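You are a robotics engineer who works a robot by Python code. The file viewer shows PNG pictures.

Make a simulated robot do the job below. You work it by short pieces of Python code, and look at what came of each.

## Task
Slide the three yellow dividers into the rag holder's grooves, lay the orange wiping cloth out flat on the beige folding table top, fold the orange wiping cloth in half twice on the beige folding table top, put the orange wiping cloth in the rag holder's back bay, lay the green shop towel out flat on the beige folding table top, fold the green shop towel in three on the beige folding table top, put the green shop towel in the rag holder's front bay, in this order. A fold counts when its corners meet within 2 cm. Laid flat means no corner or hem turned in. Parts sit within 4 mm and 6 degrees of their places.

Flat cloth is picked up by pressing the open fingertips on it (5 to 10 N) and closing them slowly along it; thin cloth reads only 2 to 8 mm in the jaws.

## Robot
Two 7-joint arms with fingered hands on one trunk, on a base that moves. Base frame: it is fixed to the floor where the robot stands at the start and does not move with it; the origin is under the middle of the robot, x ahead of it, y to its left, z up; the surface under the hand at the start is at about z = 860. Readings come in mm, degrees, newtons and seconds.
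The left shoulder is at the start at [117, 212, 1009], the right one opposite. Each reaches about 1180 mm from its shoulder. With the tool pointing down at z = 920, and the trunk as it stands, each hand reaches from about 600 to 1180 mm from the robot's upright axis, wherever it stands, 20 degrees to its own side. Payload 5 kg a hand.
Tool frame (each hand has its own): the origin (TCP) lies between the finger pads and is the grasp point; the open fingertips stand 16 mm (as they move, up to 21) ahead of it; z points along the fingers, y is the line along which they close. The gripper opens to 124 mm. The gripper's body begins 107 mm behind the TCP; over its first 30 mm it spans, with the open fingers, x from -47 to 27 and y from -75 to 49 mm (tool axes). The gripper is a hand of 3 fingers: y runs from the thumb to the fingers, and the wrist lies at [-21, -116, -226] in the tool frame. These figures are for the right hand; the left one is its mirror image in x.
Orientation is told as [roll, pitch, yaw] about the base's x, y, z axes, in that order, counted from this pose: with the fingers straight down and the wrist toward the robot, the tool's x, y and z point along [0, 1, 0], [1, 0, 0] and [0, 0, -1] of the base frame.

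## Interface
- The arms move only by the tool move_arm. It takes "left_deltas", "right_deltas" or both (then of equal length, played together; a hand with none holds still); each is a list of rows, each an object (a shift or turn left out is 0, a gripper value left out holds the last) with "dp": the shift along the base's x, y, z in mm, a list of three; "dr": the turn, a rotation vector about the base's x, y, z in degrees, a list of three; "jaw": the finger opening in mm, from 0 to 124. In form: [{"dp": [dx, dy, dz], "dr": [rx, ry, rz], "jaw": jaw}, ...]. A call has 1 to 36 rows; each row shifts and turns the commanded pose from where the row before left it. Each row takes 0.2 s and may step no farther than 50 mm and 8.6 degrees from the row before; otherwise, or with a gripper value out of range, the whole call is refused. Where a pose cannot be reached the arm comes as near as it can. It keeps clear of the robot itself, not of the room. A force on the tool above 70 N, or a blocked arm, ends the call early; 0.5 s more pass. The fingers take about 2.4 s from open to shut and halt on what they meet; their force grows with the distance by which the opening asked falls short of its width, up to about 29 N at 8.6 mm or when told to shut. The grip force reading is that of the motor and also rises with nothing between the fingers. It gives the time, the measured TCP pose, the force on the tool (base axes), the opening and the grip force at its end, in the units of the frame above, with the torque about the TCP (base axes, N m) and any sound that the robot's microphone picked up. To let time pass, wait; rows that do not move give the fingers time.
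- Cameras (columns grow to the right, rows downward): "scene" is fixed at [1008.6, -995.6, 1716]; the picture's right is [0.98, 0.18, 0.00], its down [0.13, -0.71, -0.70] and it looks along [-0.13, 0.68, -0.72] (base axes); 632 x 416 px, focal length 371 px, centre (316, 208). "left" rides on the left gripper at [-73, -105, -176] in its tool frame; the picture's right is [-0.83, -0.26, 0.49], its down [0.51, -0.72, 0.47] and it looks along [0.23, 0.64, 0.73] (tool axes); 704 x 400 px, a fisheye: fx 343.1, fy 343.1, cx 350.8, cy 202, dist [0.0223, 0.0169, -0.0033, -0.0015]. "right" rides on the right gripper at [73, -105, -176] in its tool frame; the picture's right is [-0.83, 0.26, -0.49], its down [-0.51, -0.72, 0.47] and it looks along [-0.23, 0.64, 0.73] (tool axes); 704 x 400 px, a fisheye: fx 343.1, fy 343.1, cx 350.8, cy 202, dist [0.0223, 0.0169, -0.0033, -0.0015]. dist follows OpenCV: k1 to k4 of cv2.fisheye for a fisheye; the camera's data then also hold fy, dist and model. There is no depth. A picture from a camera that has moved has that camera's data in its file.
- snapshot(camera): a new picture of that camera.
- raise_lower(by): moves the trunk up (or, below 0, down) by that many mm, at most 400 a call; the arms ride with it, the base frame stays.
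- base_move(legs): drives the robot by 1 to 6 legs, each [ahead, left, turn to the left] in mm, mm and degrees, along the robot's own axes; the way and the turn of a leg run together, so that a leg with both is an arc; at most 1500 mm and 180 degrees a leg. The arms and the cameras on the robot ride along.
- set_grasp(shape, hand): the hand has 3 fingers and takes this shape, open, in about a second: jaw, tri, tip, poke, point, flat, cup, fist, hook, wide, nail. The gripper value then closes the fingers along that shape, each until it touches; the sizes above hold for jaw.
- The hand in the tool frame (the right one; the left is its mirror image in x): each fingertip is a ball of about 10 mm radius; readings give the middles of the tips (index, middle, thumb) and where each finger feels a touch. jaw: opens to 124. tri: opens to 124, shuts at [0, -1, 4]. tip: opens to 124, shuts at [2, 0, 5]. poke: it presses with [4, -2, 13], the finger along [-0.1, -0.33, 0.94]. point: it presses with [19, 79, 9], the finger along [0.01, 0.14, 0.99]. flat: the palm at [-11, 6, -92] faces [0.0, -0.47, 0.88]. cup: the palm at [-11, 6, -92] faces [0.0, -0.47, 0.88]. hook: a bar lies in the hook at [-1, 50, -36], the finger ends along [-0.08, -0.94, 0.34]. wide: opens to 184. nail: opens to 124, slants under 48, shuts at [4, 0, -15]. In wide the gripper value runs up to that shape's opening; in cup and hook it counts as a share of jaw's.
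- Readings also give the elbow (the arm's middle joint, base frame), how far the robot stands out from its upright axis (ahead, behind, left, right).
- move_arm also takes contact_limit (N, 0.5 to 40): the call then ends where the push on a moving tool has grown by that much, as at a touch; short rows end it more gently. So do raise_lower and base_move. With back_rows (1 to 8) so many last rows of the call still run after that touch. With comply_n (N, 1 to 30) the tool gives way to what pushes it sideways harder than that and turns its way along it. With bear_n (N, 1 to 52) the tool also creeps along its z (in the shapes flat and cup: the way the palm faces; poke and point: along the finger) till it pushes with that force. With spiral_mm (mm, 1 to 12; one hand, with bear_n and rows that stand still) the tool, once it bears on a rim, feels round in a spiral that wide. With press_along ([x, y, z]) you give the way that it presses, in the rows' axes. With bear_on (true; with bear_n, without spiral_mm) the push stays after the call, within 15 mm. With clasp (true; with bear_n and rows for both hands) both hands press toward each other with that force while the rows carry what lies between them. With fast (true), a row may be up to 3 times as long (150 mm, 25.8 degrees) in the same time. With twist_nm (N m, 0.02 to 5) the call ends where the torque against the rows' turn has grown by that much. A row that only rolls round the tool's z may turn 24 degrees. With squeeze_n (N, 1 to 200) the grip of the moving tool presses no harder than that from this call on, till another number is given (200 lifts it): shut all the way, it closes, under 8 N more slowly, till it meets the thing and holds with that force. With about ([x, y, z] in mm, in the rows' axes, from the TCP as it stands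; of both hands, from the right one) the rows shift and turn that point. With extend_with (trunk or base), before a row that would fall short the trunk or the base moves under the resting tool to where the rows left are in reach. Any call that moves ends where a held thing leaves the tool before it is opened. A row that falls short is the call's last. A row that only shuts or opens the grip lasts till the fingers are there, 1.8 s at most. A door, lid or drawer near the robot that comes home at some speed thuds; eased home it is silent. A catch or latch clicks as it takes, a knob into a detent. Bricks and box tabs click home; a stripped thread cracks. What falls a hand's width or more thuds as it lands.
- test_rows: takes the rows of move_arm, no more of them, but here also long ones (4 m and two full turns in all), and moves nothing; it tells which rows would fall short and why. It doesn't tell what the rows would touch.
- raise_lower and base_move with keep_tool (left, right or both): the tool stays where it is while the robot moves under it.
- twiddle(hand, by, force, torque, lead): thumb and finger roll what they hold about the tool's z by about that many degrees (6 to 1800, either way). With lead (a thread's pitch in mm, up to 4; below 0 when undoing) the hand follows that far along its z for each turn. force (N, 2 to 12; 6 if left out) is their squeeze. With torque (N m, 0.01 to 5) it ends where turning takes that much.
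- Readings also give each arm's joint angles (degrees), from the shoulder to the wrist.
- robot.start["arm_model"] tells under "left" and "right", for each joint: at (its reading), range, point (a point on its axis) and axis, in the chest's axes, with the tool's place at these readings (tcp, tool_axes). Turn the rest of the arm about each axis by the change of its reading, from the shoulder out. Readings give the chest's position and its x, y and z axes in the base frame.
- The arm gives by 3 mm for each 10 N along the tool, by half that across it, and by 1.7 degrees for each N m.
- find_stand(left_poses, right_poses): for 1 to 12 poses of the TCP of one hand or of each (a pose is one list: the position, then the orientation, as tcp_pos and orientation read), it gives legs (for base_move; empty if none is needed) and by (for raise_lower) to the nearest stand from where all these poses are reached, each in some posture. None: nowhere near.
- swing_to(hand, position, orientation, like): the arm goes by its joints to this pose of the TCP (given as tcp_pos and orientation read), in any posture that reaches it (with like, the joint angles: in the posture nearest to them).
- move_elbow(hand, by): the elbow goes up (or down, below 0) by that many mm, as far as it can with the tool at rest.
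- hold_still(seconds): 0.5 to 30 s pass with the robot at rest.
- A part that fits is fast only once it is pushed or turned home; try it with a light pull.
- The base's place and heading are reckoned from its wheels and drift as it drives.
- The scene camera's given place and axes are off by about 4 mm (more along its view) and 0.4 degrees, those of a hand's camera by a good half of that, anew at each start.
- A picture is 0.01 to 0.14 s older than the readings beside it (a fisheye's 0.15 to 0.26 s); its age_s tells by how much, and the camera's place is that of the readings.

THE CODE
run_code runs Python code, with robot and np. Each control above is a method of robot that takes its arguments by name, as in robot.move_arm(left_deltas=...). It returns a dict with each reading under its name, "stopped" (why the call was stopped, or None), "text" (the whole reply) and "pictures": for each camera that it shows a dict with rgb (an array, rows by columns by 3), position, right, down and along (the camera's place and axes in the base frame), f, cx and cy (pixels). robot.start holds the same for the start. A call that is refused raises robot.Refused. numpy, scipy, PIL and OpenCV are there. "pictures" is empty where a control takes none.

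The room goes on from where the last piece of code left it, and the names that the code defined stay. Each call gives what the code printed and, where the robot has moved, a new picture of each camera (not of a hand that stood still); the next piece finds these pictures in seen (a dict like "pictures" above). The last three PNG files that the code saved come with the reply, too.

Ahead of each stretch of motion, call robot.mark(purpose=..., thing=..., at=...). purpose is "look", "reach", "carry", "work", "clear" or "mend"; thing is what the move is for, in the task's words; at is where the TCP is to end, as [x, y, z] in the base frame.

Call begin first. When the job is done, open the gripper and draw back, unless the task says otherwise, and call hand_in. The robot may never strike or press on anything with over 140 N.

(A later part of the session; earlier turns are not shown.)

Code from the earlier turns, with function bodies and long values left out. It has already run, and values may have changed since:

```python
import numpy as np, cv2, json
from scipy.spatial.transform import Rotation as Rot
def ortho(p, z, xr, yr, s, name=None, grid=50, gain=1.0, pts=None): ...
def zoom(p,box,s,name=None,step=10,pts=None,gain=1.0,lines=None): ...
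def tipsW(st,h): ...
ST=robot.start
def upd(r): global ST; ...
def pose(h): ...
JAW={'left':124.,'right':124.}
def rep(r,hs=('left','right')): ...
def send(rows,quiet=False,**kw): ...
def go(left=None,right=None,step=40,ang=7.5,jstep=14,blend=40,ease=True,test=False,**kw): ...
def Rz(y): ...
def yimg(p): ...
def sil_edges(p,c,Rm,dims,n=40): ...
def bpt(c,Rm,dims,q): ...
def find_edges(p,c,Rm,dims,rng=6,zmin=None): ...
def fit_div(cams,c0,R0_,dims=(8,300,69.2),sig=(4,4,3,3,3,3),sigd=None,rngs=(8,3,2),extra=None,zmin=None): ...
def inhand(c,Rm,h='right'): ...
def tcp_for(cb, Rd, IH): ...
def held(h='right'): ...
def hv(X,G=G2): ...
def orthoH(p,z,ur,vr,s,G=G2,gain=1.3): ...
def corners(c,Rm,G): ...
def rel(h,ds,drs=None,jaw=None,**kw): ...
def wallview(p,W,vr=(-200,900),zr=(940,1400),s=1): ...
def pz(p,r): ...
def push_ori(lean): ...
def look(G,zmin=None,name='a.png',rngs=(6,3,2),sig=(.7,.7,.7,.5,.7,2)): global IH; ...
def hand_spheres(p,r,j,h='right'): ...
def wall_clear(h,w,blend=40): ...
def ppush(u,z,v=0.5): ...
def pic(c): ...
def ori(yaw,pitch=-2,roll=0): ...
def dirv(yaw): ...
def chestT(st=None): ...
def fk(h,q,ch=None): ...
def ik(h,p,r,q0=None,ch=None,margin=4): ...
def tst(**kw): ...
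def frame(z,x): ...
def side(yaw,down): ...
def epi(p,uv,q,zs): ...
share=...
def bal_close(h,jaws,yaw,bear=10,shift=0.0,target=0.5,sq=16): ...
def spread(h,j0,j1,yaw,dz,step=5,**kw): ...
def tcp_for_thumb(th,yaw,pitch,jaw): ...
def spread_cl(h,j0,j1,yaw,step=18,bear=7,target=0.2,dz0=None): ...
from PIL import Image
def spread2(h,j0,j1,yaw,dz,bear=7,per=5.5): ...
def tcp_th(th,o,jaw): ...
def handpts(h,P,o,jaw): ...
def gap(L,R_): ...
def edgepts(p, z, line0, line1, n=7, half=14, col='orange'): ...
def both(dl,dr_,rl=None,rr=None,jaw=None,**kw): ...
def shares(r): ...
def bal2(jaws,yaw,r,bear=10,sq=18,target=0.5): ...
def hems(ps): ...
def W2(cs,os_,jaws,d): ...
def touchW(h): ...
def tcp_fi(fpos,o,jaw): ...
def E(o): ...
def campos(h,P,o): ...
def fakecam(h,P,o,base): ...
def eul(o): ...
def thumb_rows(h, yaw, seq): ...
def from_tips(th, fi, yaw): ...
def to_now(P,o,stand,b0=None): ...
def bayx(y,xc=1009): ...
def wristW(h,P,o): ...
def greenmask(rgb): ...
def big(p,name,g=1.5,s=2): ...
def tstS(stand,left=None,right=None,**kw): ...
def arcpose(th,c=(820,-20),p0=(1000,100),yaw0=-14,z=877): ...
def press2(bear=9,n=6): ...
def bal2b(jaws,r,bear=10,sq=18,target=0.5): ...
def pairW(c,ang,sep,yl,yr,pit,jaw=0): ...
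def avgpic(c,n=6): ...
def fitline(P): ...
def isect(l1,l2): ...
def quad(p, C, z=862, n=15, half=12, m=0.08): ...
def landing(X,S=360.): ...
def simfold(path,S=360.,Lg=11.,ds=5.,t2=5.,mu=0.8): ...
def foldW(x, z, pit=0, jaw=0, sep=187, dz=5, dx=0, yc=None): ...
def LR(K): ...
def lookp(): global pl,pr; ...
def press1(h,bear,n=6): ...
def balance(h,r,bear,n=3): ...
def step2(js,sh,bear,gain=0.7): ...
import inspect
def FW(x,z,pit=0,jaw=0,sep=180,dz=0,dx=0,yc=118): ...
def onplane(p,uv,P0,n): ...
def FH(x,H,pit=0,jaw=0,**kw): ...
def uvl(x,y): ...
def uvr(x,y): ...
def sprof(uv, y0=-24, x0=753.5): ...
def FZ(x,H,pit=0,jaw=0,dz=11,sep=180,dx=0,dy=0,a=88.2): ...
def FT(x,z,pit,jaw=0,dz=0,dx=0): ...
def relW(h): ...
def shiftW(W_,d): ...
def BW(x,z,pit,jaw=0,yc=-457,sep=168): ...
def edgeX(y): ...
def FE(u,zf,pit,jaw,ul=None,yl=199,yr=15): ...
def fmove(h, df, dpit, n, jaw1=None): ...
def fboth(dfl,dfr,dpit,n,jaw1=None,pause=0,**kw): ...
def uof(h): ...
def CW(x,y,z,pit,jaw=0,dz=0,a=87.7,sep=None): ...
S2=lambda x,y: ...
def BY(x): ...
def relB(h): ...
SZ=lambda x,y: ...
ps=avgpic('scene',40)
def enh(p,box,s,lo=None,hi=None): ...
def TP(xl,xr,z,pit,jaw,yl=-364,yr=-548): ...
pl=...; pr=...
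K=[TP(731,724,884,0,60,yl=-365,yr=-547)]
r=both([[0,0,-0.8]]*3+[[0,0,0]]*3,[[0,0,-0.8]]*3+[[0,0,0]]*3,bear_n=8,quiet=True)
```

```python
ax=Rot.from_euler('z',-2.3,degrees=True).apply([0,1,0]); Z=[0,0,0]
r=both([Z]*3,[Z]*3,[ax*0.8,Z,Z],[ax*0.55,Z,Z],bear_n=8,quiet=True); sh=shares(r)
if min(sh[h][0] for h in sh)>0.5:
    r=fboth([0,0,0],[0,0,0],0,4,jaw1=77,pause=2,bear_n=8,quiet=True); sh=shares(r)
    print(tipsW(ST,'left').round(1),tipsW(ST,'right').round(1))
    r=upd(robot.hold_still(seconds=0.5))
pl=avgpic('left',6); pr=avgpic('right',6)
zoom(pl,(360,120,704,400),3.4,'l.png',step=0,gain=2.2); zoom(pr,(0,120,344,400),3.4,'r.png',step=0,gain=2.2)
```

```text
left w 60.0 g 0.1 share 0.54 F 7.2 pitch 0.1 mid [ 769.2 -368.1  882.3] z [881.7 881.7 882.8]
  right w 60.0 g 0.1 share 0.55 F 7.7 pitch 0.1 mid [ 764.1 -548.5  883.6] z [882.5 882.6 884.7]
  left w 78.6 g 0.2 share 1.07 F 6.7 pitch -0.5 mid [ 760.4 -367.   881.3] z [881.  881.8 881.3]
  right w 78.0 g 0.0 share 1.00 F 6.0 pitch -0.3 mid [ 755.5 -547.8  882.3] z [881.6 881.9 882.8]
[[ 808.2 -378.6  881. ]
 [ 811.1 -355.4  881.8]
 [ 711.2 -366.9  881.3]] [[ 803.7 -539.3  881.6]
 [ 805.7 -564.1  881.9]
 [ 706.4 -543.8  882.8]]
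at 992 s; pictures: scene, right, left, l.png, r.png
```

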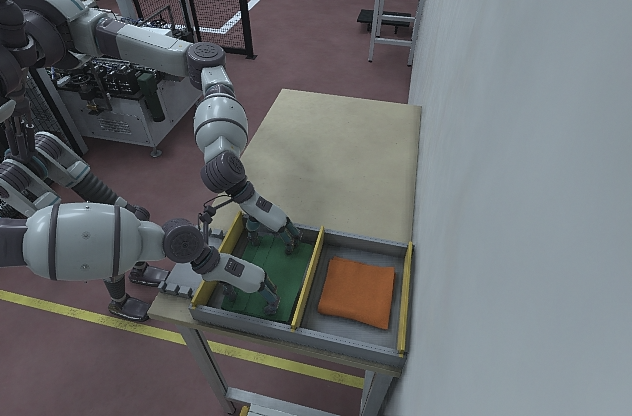

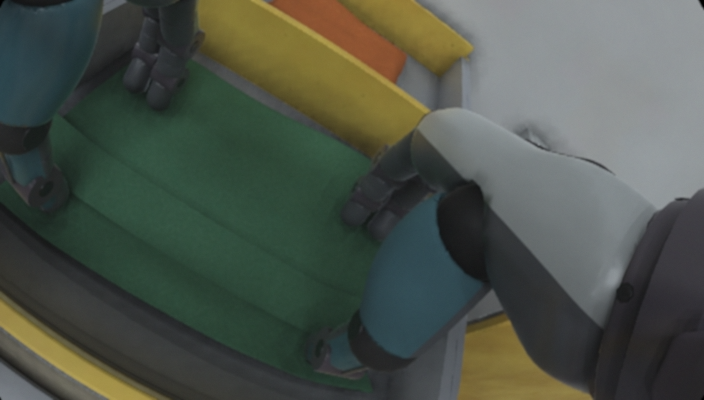

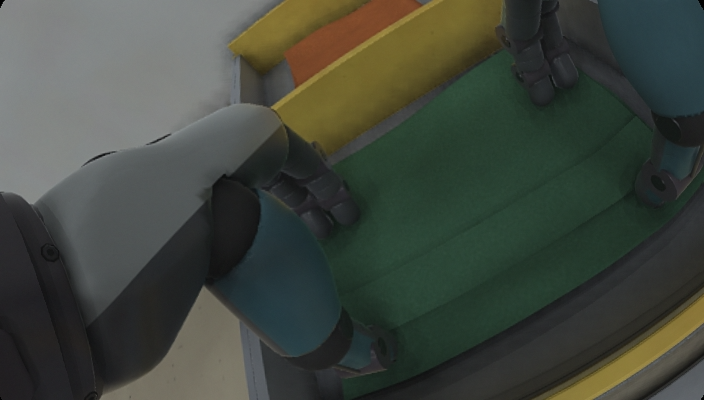

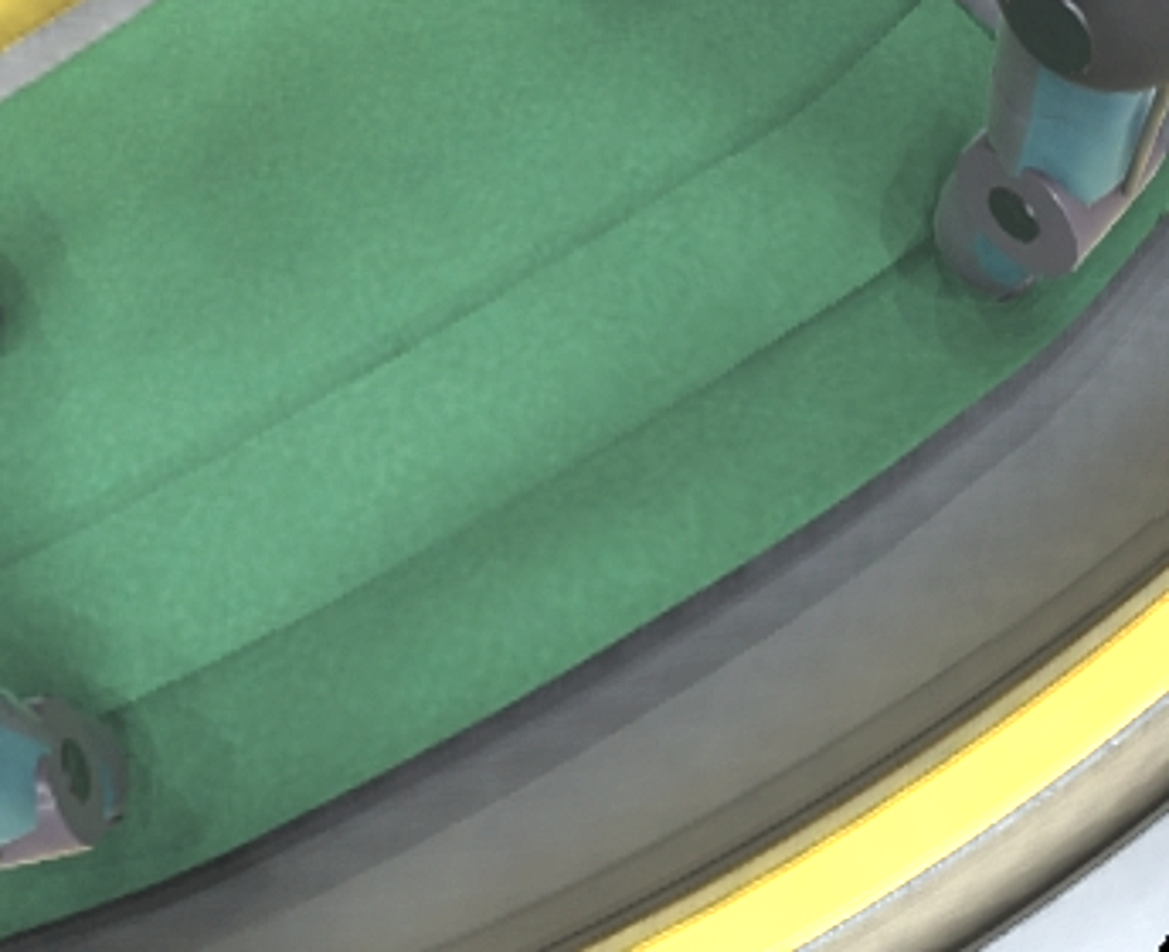

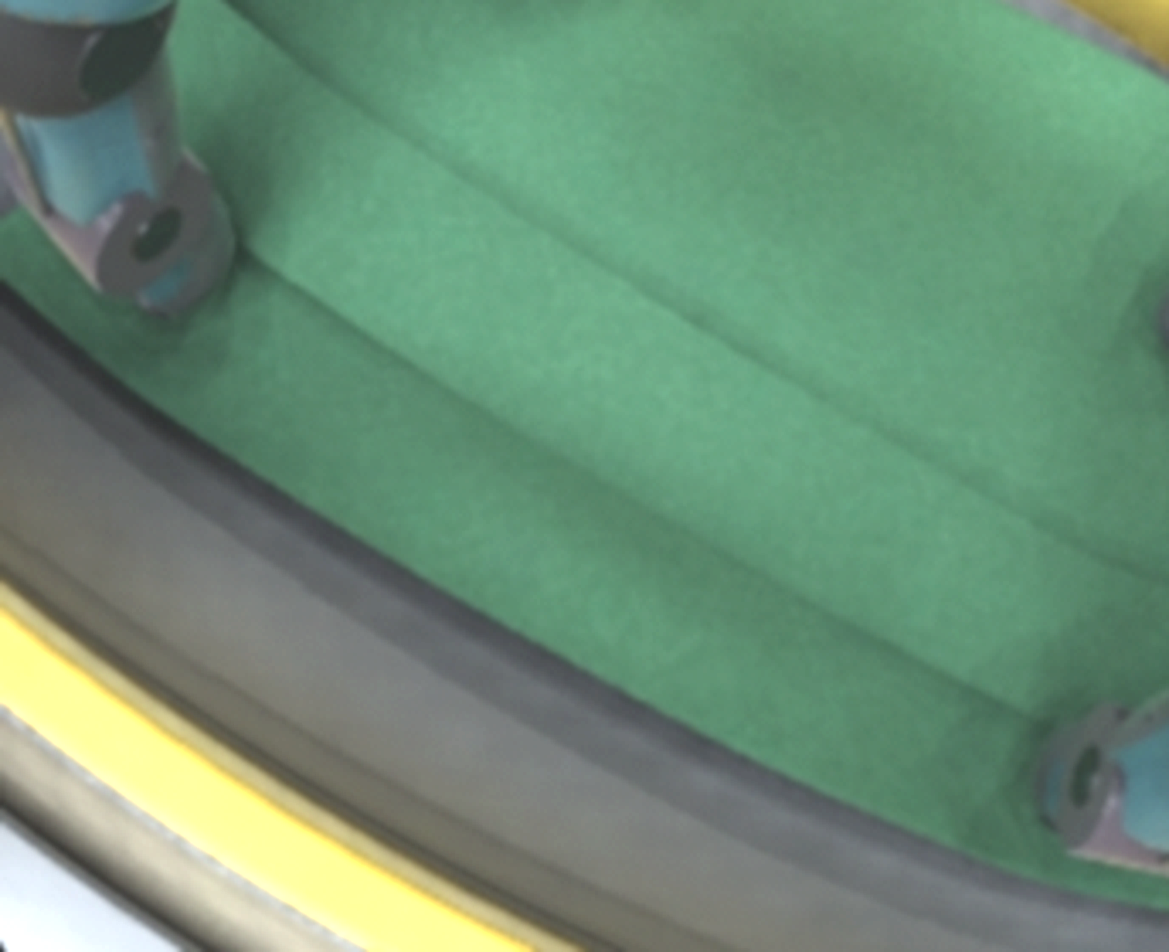

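```python
ortho(pl,878,(660,890),(-610,-310),3.4,'l.png',grid=50,gain=2.3); ortho(pr,878,(660,890),(-610,-310),3.4,'r.png',grid=50,gain=2.3)
ps=avgpic('scene',16); zoom(ps,(205,215,325,330),9,'s.png',step=10,gain=2.2)
print(ST['left_touch'] if 'left_touch' in ST else None, ST.get('right_touch'))
```

```text
None None
at 992 s; pictures: l.png, r.png, s.png
```

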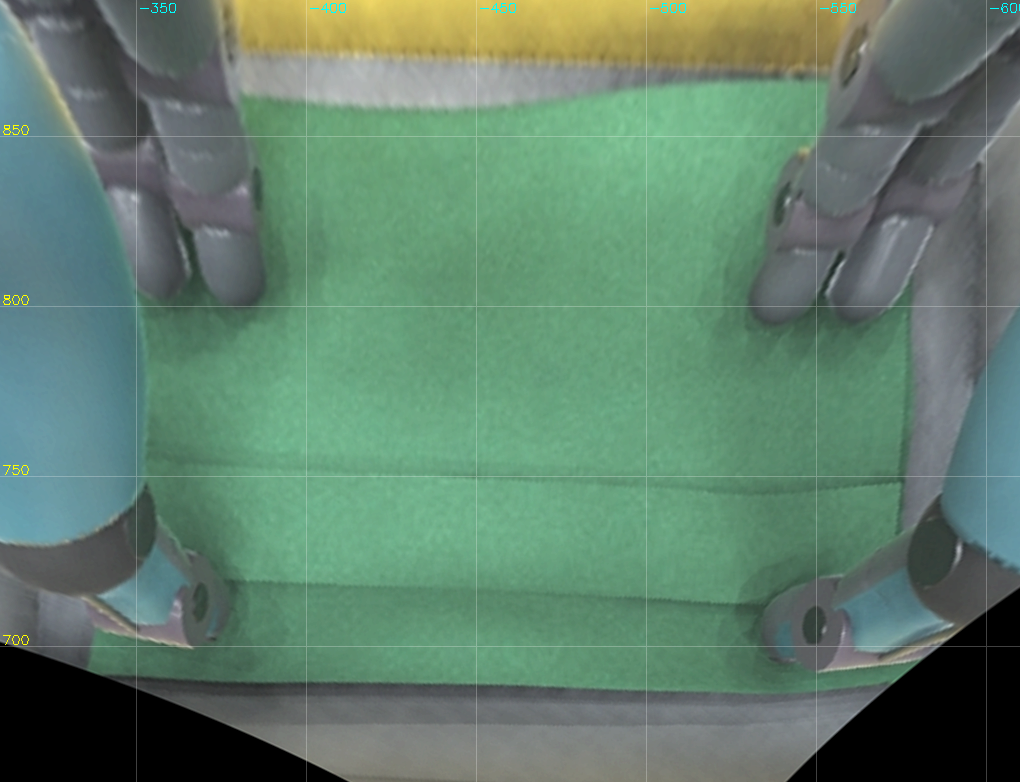

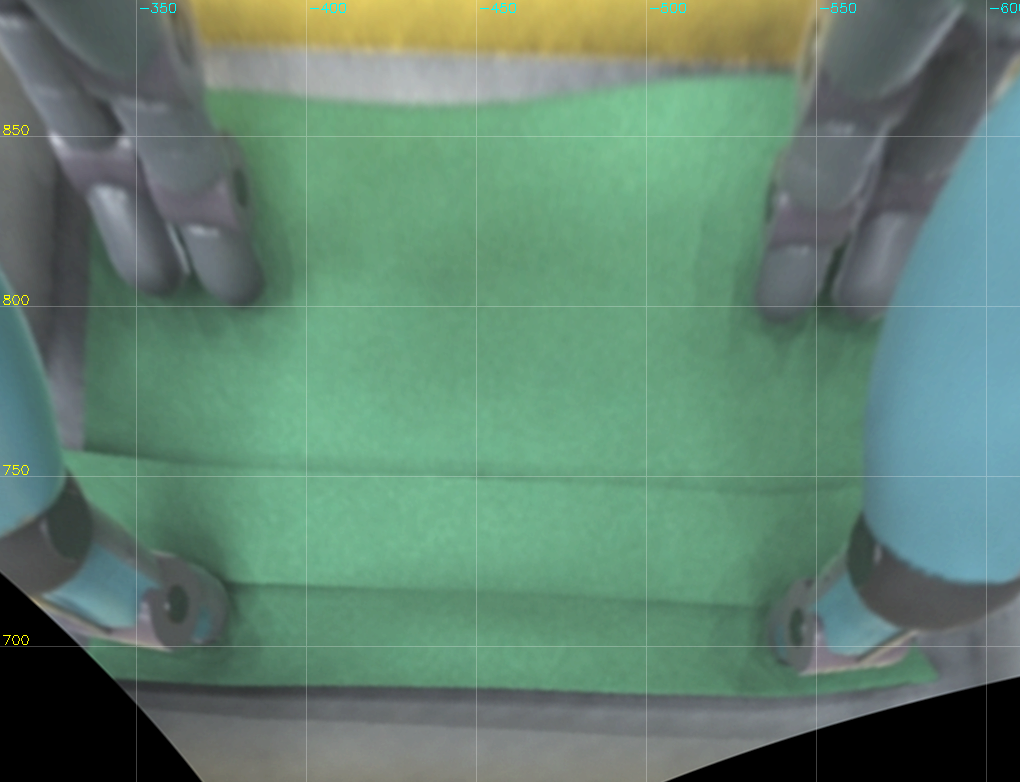

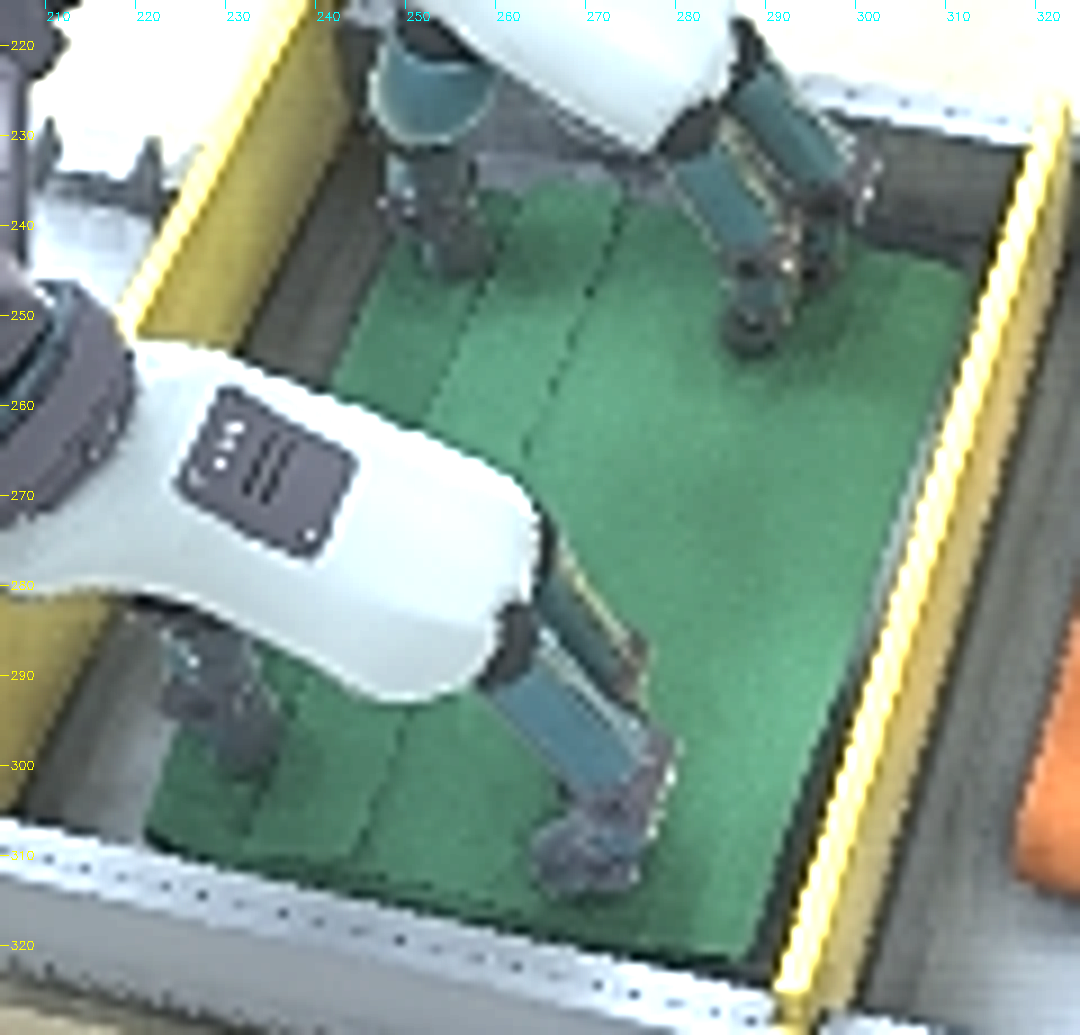

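```python
robot.mark(purpose='mend',thing='green shop towel',at=[780,-457,886])
def seqmove(h,steps):
    # steps: (dpitch, jaw) per row, fingers' tip held in place
    P,o=pose(h); j=JAW[h]; prev=tcp_fi([0,0,0],o,j); ds=[];drs=[];js=[]
    for dp,jj in steps:
        o=Rot.from_rotvec(np.radians(dp)*ax)*o; q=tcp_fi([0,0,0],o,jj); ds.append(q-prev); prev=q; drs.append(ax*dp); js.append(jj)
    return ds,drs,js
def seqboth(sl,sr=None,**kw):
    a=seqmove('left',sl); b=seqmove('right',sl if sr is None else sr)
    rows={'left_deltas':[dict(dp=list(map(float,p)),dr=list(map(float,q)),jaw=float(j)) for p,q,j in zip(*a)],'right_deltas':[dict(dp=list(map(float,p)),dr=list(map(float,q)),jaw=float(j)) for p,q,j in zip(*b)]}
    return send(rows,**kw)
st_=[(3,77),(3,77),(2,69),(2,60),(1,51),(0,42),(0,33),(0,33)]
r=seqboth(st_,bear_n=6,press_along=[0,0,-1],quiet=True); sh=shares(r)
r=upd(robot.hold_still(seconds=0.5))
print(tipsW(ST,'left').round(1),tipsW(ST,'right').round(1))
pl=avgpic('left',6); pr=avgpic('right',6)
ortho(pl,877,(660,890),(-610,-310),3.4,'l.png',grid=50,gain=2.3); ortho(pr,877,(660,890),(-610,-310),3.4,'r.png',grid=50,gain=2.3)
```

```text
left w 34.6 g 0.0 share 0.87 F 4.5 pitch 11.0 mid [ 784.6 -367.2  886.5] z [881.1 882.3 891.3]
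  right w 33.8 g 0.0 share 1.22 F 3.8 pitch 11.0 mid [ 778.1 -549.6  886.4] z [880.9 880.2 892.3]
[[ 808.8 -379.2  880.7]
 [ 810.3 -355.   882.2]
 [ 758.8 -369.2  892.9]] [[ 801.6 -540.   879.9]
 [ 801.2 -563.8  881.1]
 [ 749.5 -545.   891.3]]
at 995 s; pictures: scene, right, left, l.png, r.png
```

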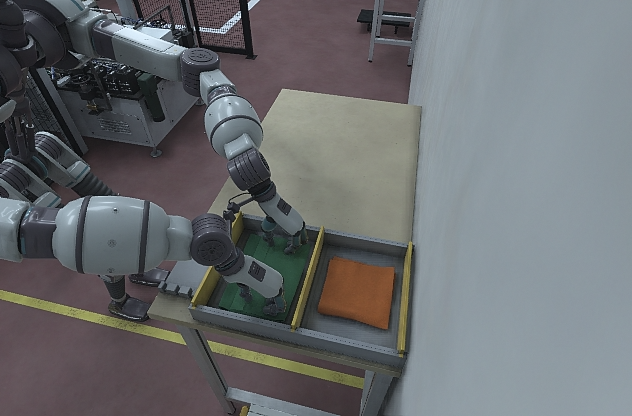

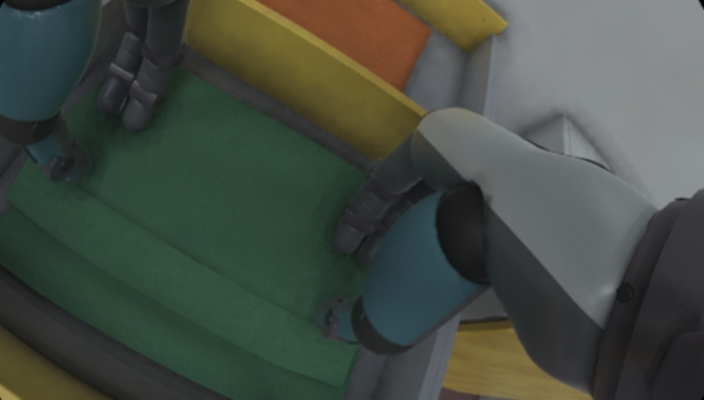

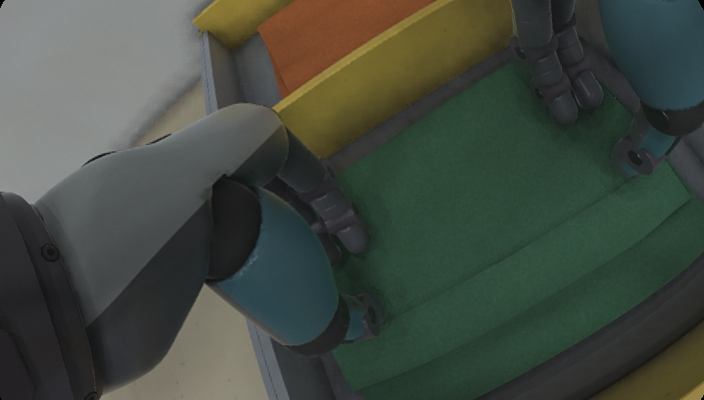

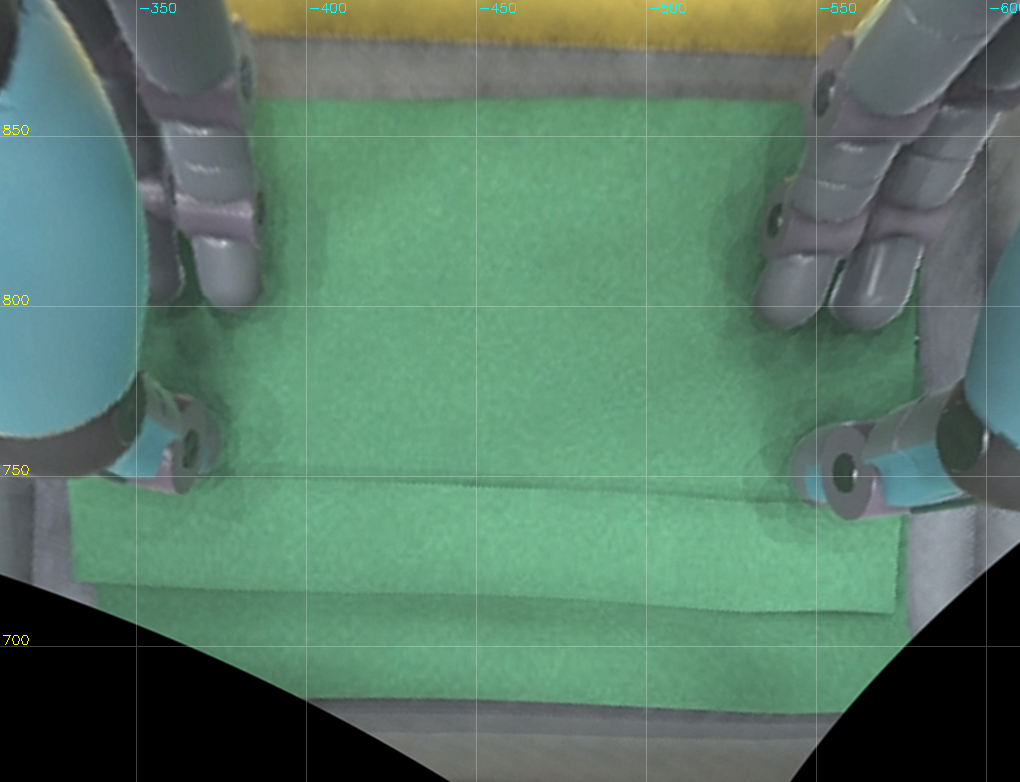

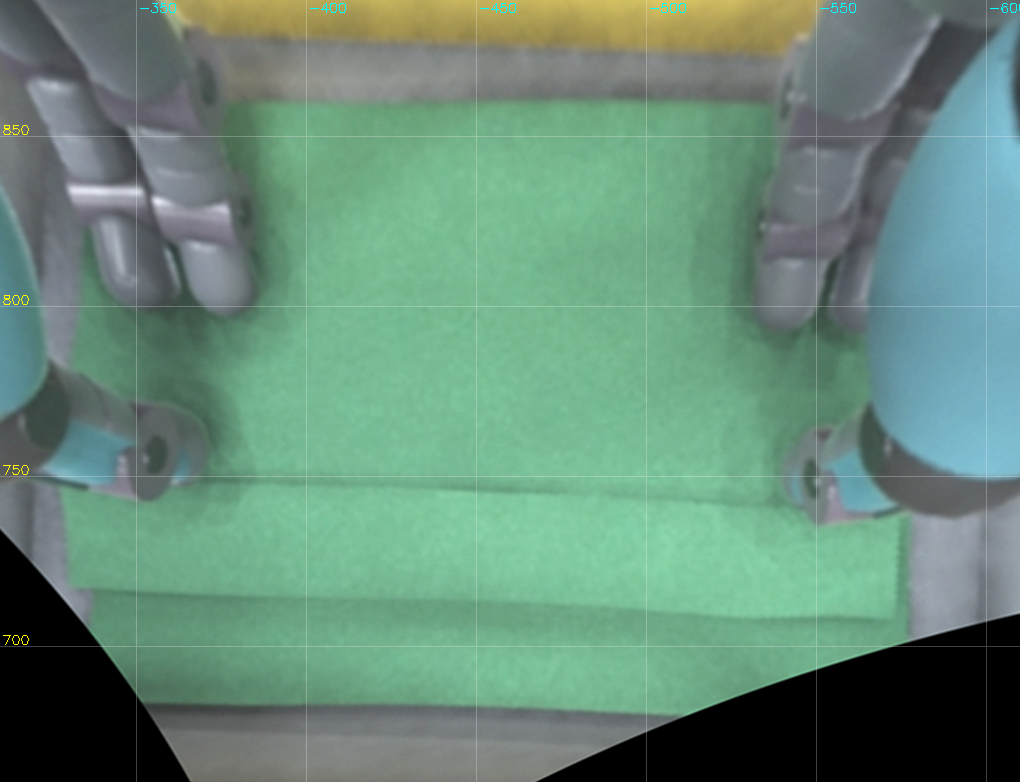

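```python
def rotboth(dl,dr_,n,pause=2,**kw):
    return fboth2([0,0,0],[0,0,0],dl,dr_,n,None,pause,**kw)
def fboth2(dfl,dfr,dpl,dpr,n,jaw1=None,pause=0,**kw):
    a=fmove('left',dfl,dpl,n,jaw1); b=fmove('right',dfr,dpr,n,jaw1); Z=[[0,0,0]]*pause
    return both(a[0]+Z,b[0]+Z,a[1]+Z,b[1]+Z,jaw=None if jaw1 is None else a[2]+[a[2][-1]]*pause,**kw)
r=rotboth(-12.3,-11.8,4,pause=3,bear_n=8,press_along=[0,0,-1],quiet=True); sh=shares(r)
print(tipsW(ST,'left').round(1),tipsW(ST,'right').round(1))
pl=avgpic('left',6); pr=avgpic('right',6)
zoom(pl,(330,100,704,400),3.2,'l.png',step=0,gain=2.2); zoom(pr,(0,100,374,400),3.2,'r.png',step=0,gain=2.2)
```

```text
left w 32.3 g 0.1 share 0.15 F 9.1 pitch -0.6 mid [ 783.  -368.2  883. ] z [882.4 882.7 883.4]
  right w 28.9 g 2.9 share 0.78 F 6.7 pitch -0.5 mid [ 779.2 -548.5  881.7] z [881.  881.9 882. ]
[[ 809.1 -379.6  882.4]
 [ 810.7 -355.6  882.7]
 [ 756.1 -368.9  883.4]] [[ 800.  -539.   881. ]
 [ 800.7 -564.4  881.9]
 [ 758.1 -545.2  882. ]]
at 997 s; pictures: scene, right, left, l.png, r.png
```

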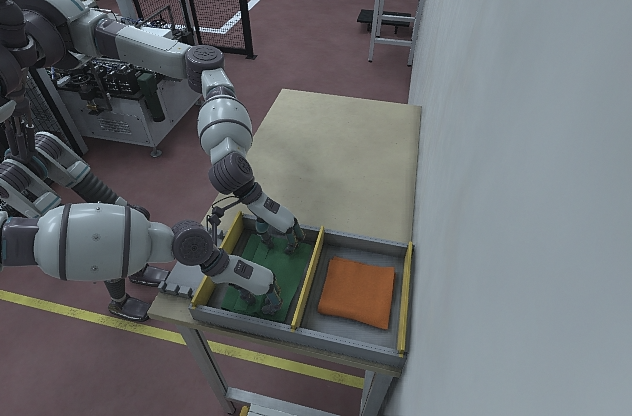

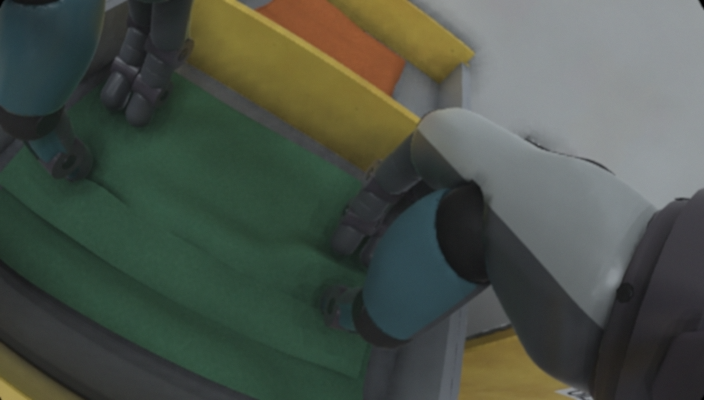

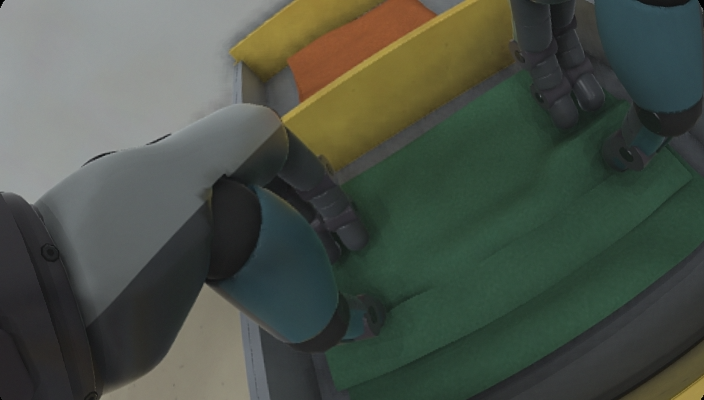

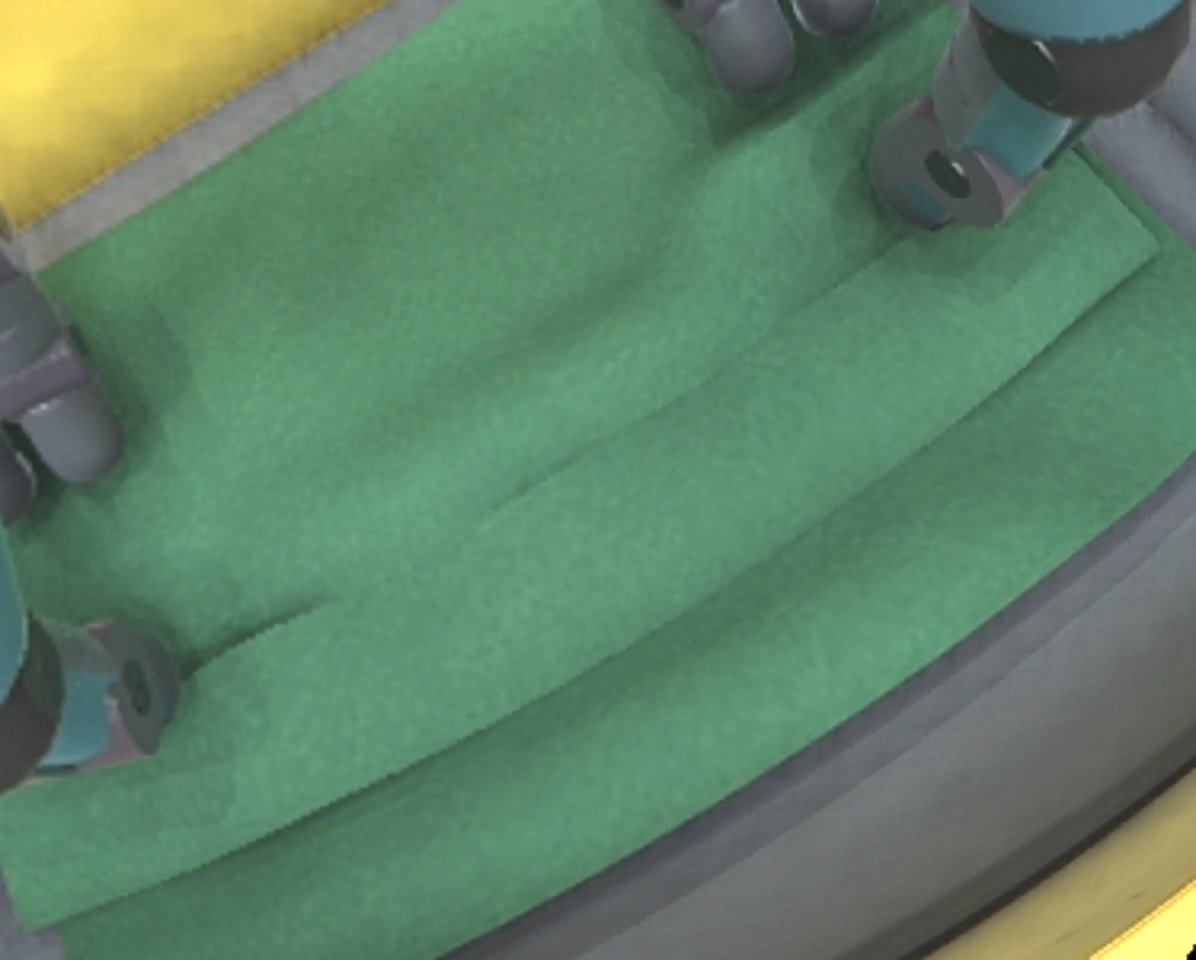

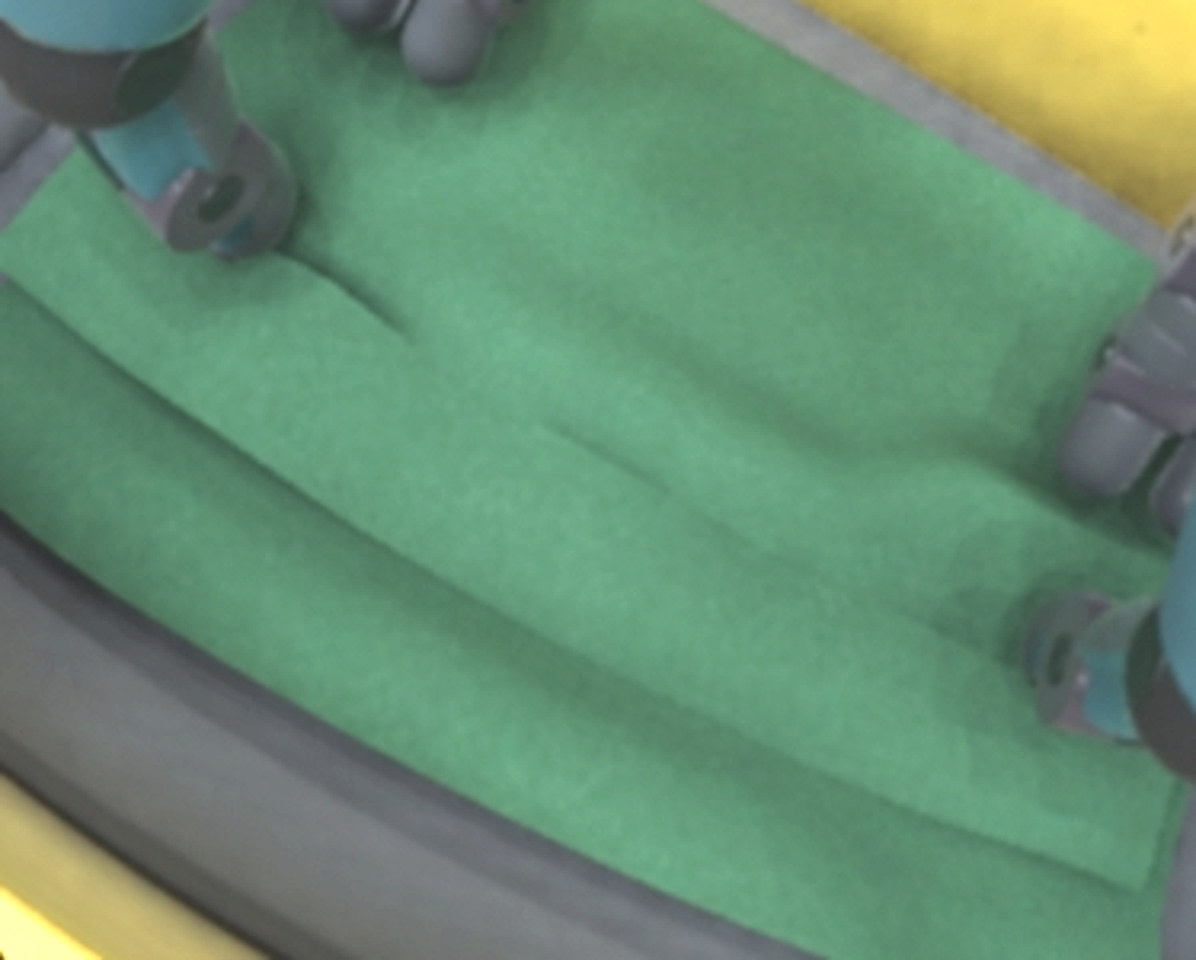

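```python
r=seqboth([(0.7,33),(0,33),(-0.15,38),(-0.15,43),(-0.15,48),(-0.15,53),(0,53),(0,53)],[(0,33),(0,33),(-0.15,38),(-0.15,43),(-0.15,48),(-0.15,53),(0,53),(0,53)],bear_n=8,press_along=[0,0,-1],quiet=True); sh=shares(r)
r=upd(robot.hold_still(seconds=0.5))
print(tipsW(ST,'left').round(1),tipsW(ST,'right').round(1))
pl=avgpic('left',6); pr=avgpic('right',6)
zoom(pl,(330,100,704,400),3.2,'l.png',step=0,gain=2.2); zoom(pr,(0,100,374,400),3.2,'r.png',step=0,gain=2.2)
ps=avgpic('scene',16); zoom(ps,(205,215,325,330),9,'s.png',step=10,gain=2.2)
```

```text
left w 52.9 g 13.6 share 0.26 F 6.5 pitch -0.6 mid [ 772.2 -367.1  882.3] z [882.4 881.8 882.4]
  right w 58.2 g 26.4 share 0.44 F 6.1 pitch -1.0 mid [ 768.1 -548.6  882.7] z [881.7 883.2 882.9]
[[ 797.7 -378.5  881.3]
 [ 805.1 -354.4  881.8]
 [ 748.3 -369.   882.8]] [[ 790.3 -540.9  881.4]
 [ 794.4 -563.7  881.6]
 [ 752.3 -547.1  882.6]]
at 1000 s; pictures: scene, right, left, l.png, r.png, s.png
```

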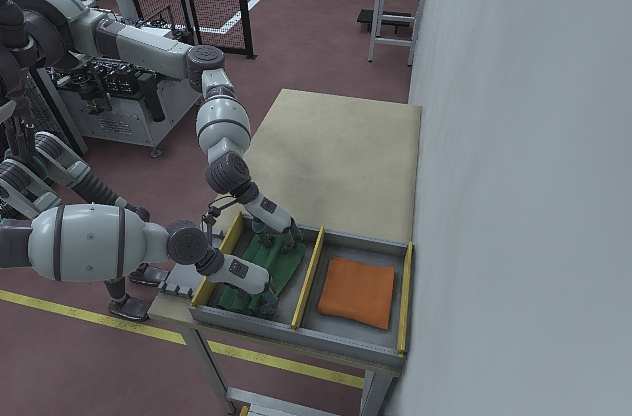

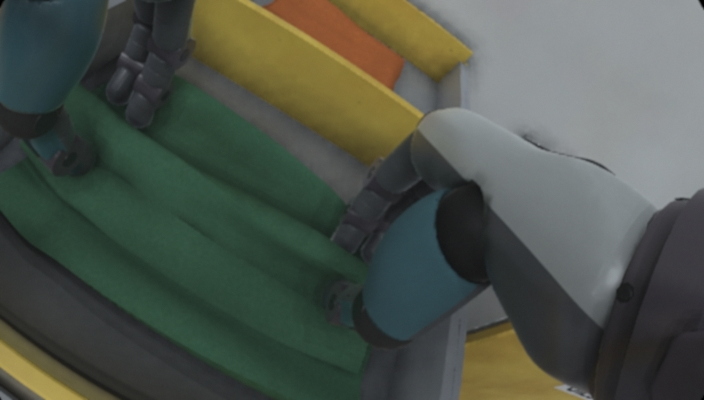

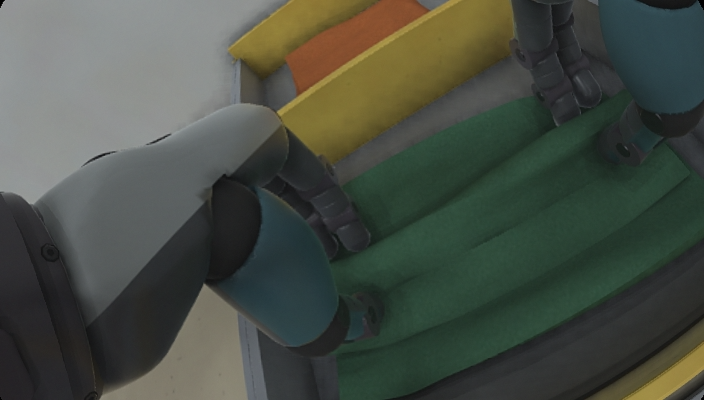

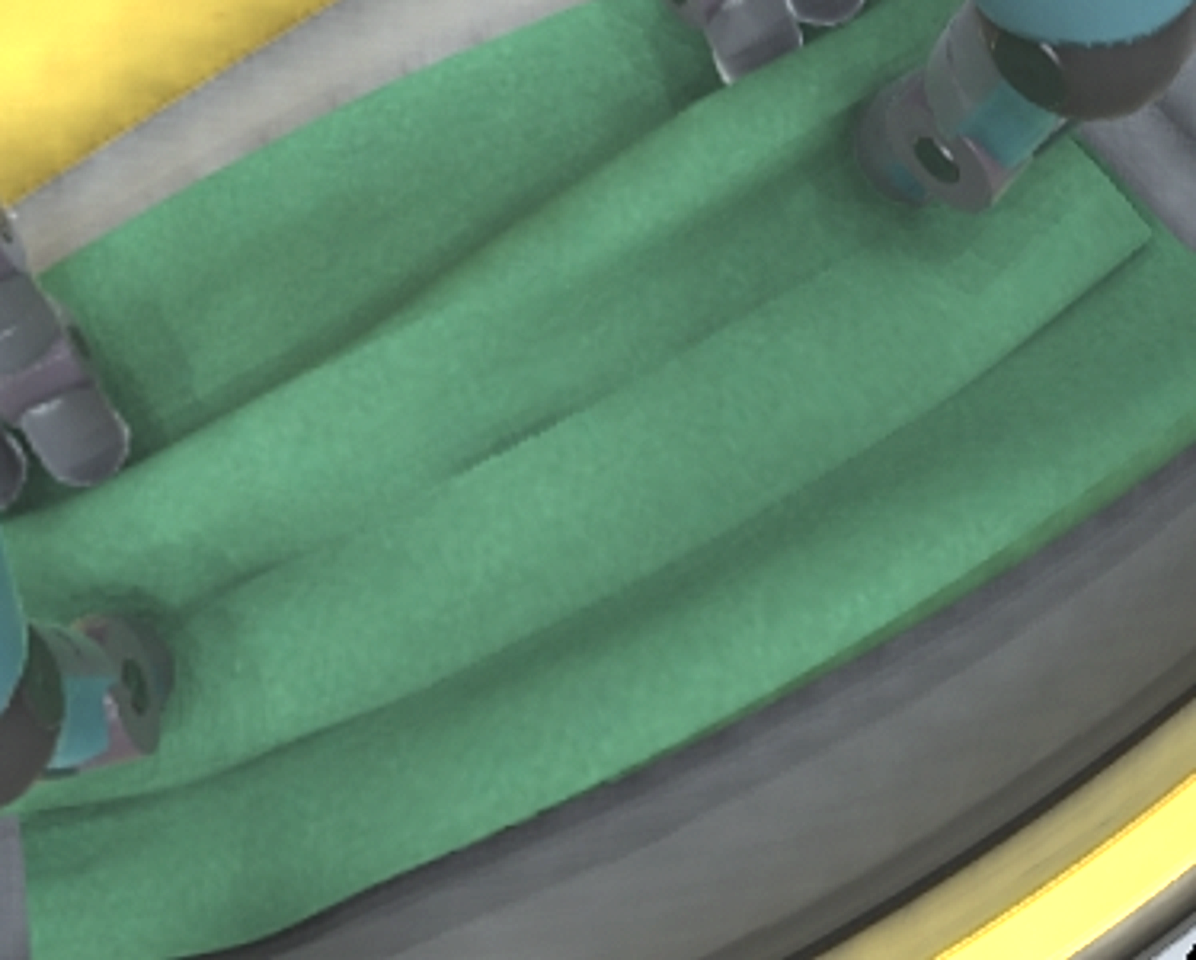

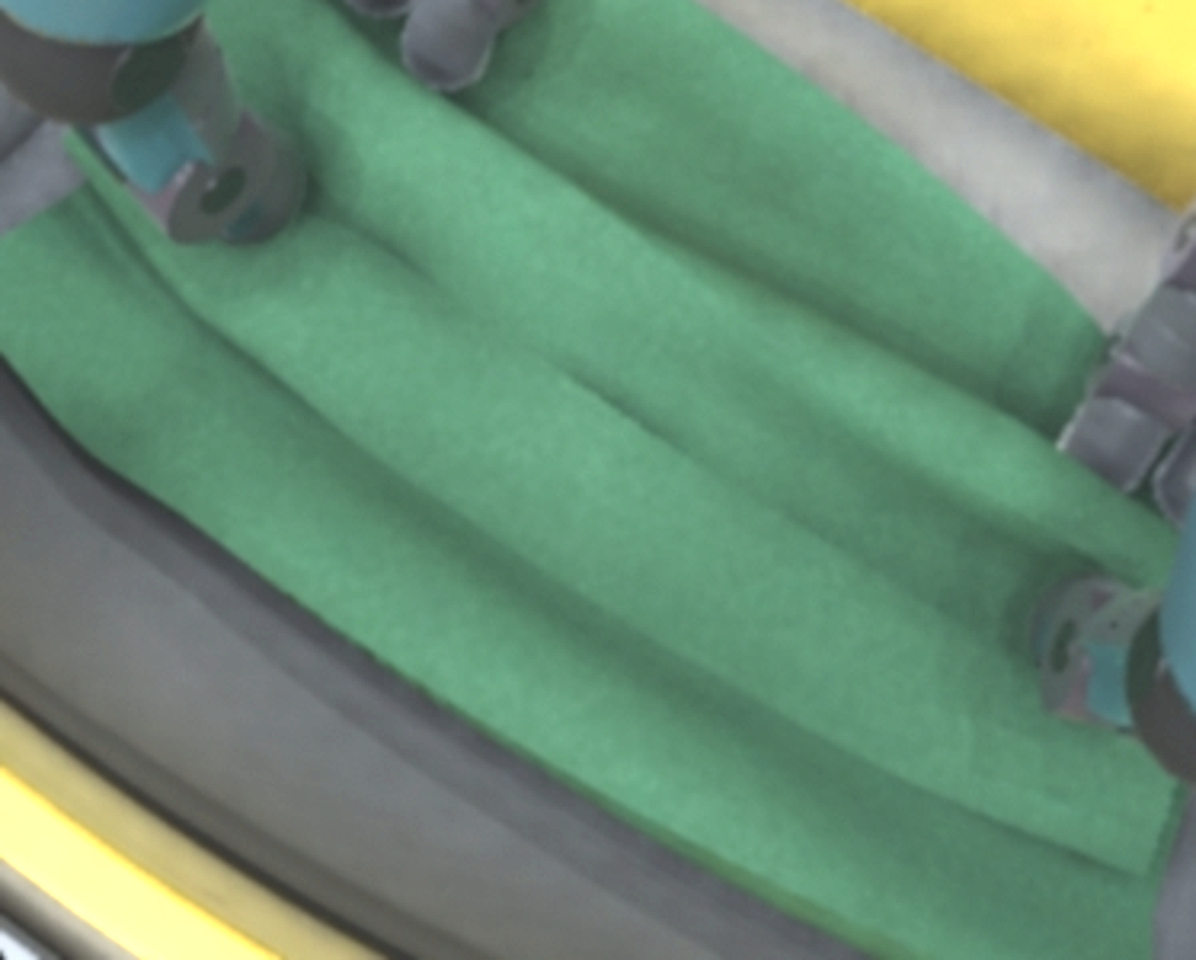

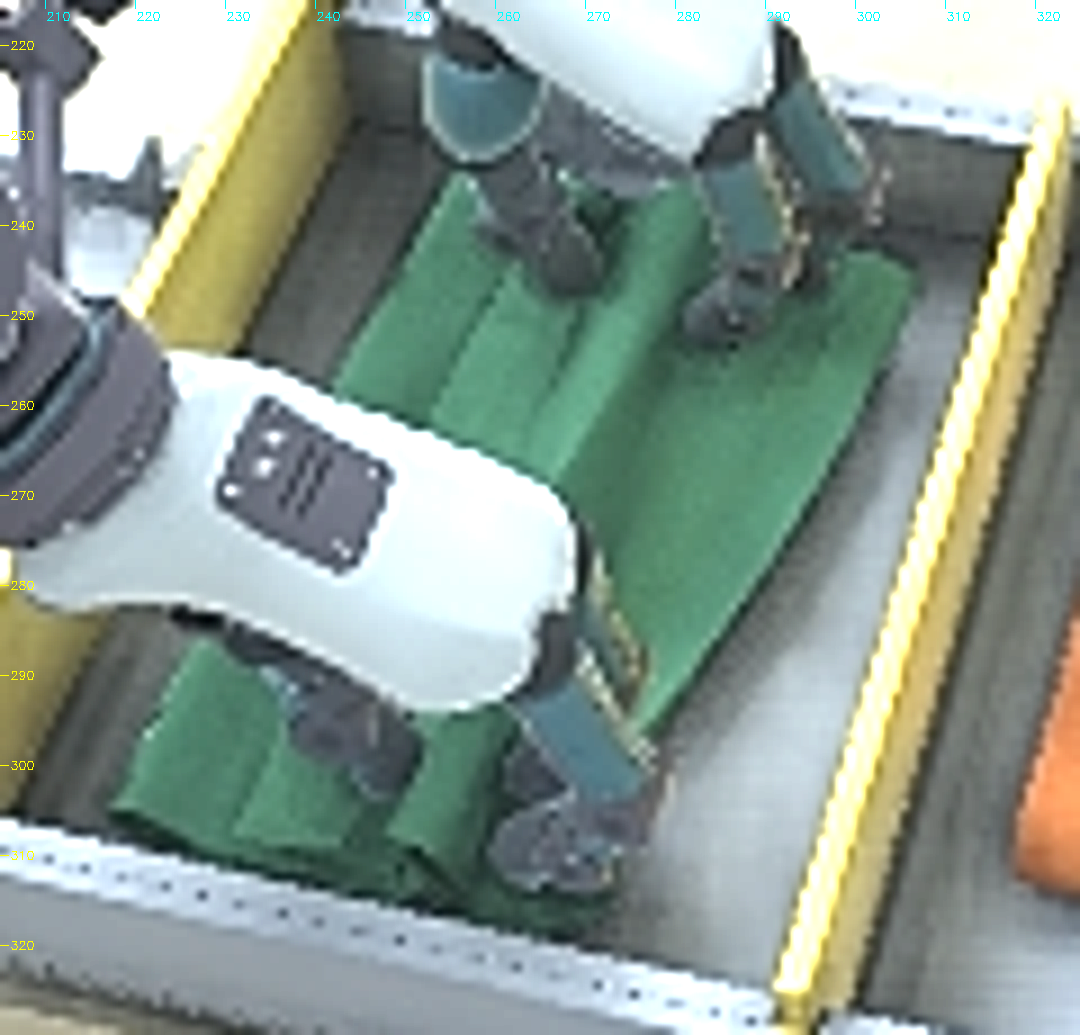

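```python
print(ST['text'][:900])
robot.mark(purpose='mend',thing='green shop towel',at=[760,-457,975])
D=[[0,0,4],[0,0,10],[0,0,16],[-3,0,24],[-5,0,24],[-4,0,14]]
r=both(D,D,jaw=[64,74,80,80,80,80])
r=upd(robot.hold_still(seconds=0.6))
print(tipsW(ST,'left').round(1),tipsW(ST,'right').round(1))
pl=avgpic('left',6); pr=avgpic('right',6)
ortho(pl,877,(640,890),(-610,-310),3.4,'l.png',grid=50,gain=2.1); ortho(pr,877,(640,890),(-610,-310),3.4,'r.png',grid=50,gain=2.1)
ps=avgpic('scene',16); zoom(ps,(205,215,325,330),9,'s.png',step=10,gain=2.2)
```

```text
clock: 999.7
left_tcp_pos: [773.3, -369.3, 885.4]
left_orientation: [-0.3, -0.7, -2.5]
left_force: [1.6, 0.6, 6.6]
left_mean force: [0.68, -0.35, 5.37]
left_ft_torque: [0.06, -0.07, -0.01]
left_width: 39.9
left_grasp_force: 2.2
left_shape: jaw
left_fingertips: [[-8.1, 24.7, 4.4], [16.3, 31.1, 3.9], [-0.8, -25.0, 2.3]]
left_joint angles: [103.5, 2.8, -93.7, 69.0, 44.8, -68.2, 74.3]
left_elbow: [454.2, 45.7, 1174.1]
right_tcp_pos: [766.6, -547.6, 884.1]
right_orientation: [-0.4, -1.1, -2.1]
right_force: [0.3, 0.9, 4.4]
right_mean force: [0.62, 0.22, 3.56]
right_ft_torque: [-0.02, -0.05, 0.04]
right_width: 33.5
right_grasp_force: 4.2
right_shape: jaw
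right_fingertips: [[7.6, 23.4, 3.1], [-15.0, 28.3, 3.1], [0.0, -14.3, 1.2]]
right_joint angles: [118.0, 56.4, -114.8, 88.5, -120.0, 39.8, -126.5]
right_elbow: [279.7, -745.5, 1272.0]
trunk travel left (down, up): [-459.0, 105.0]
robot x, y, hea
left [762.3, -369.5, 972.4] [-0.2, -0.6, -2.5] F [0.3, -0.2, 0.3] T [0.03, 0.0, 0.01] w 77.7 g 0.1
right [755.6, -547.0, 975.0] [-0.3, -0.9, -2.1] F [1.2, -0.6, 0.3] T [-0.02, -0.03, 0.06] w 78.9 g 0.2
  | left joints allow a turn about the tool's z of: [120.0, -40.0] / right joints allow a turn about the tool's z of: [40.0, -20.0] / stops so far: 1
[[ 810.3 -380.5  968. ]
 [ 813.  -355.9  968.8]
 [ 711.4 -367.1  969. ]] [[ 804.7 -539.9  970.6]
 [ 804.9 -565.5  971.6]
 [ 704.5 -545.2  970. ]]
at 1003 s; pictures: scene, right, left, l.png, r.png, s.png
```

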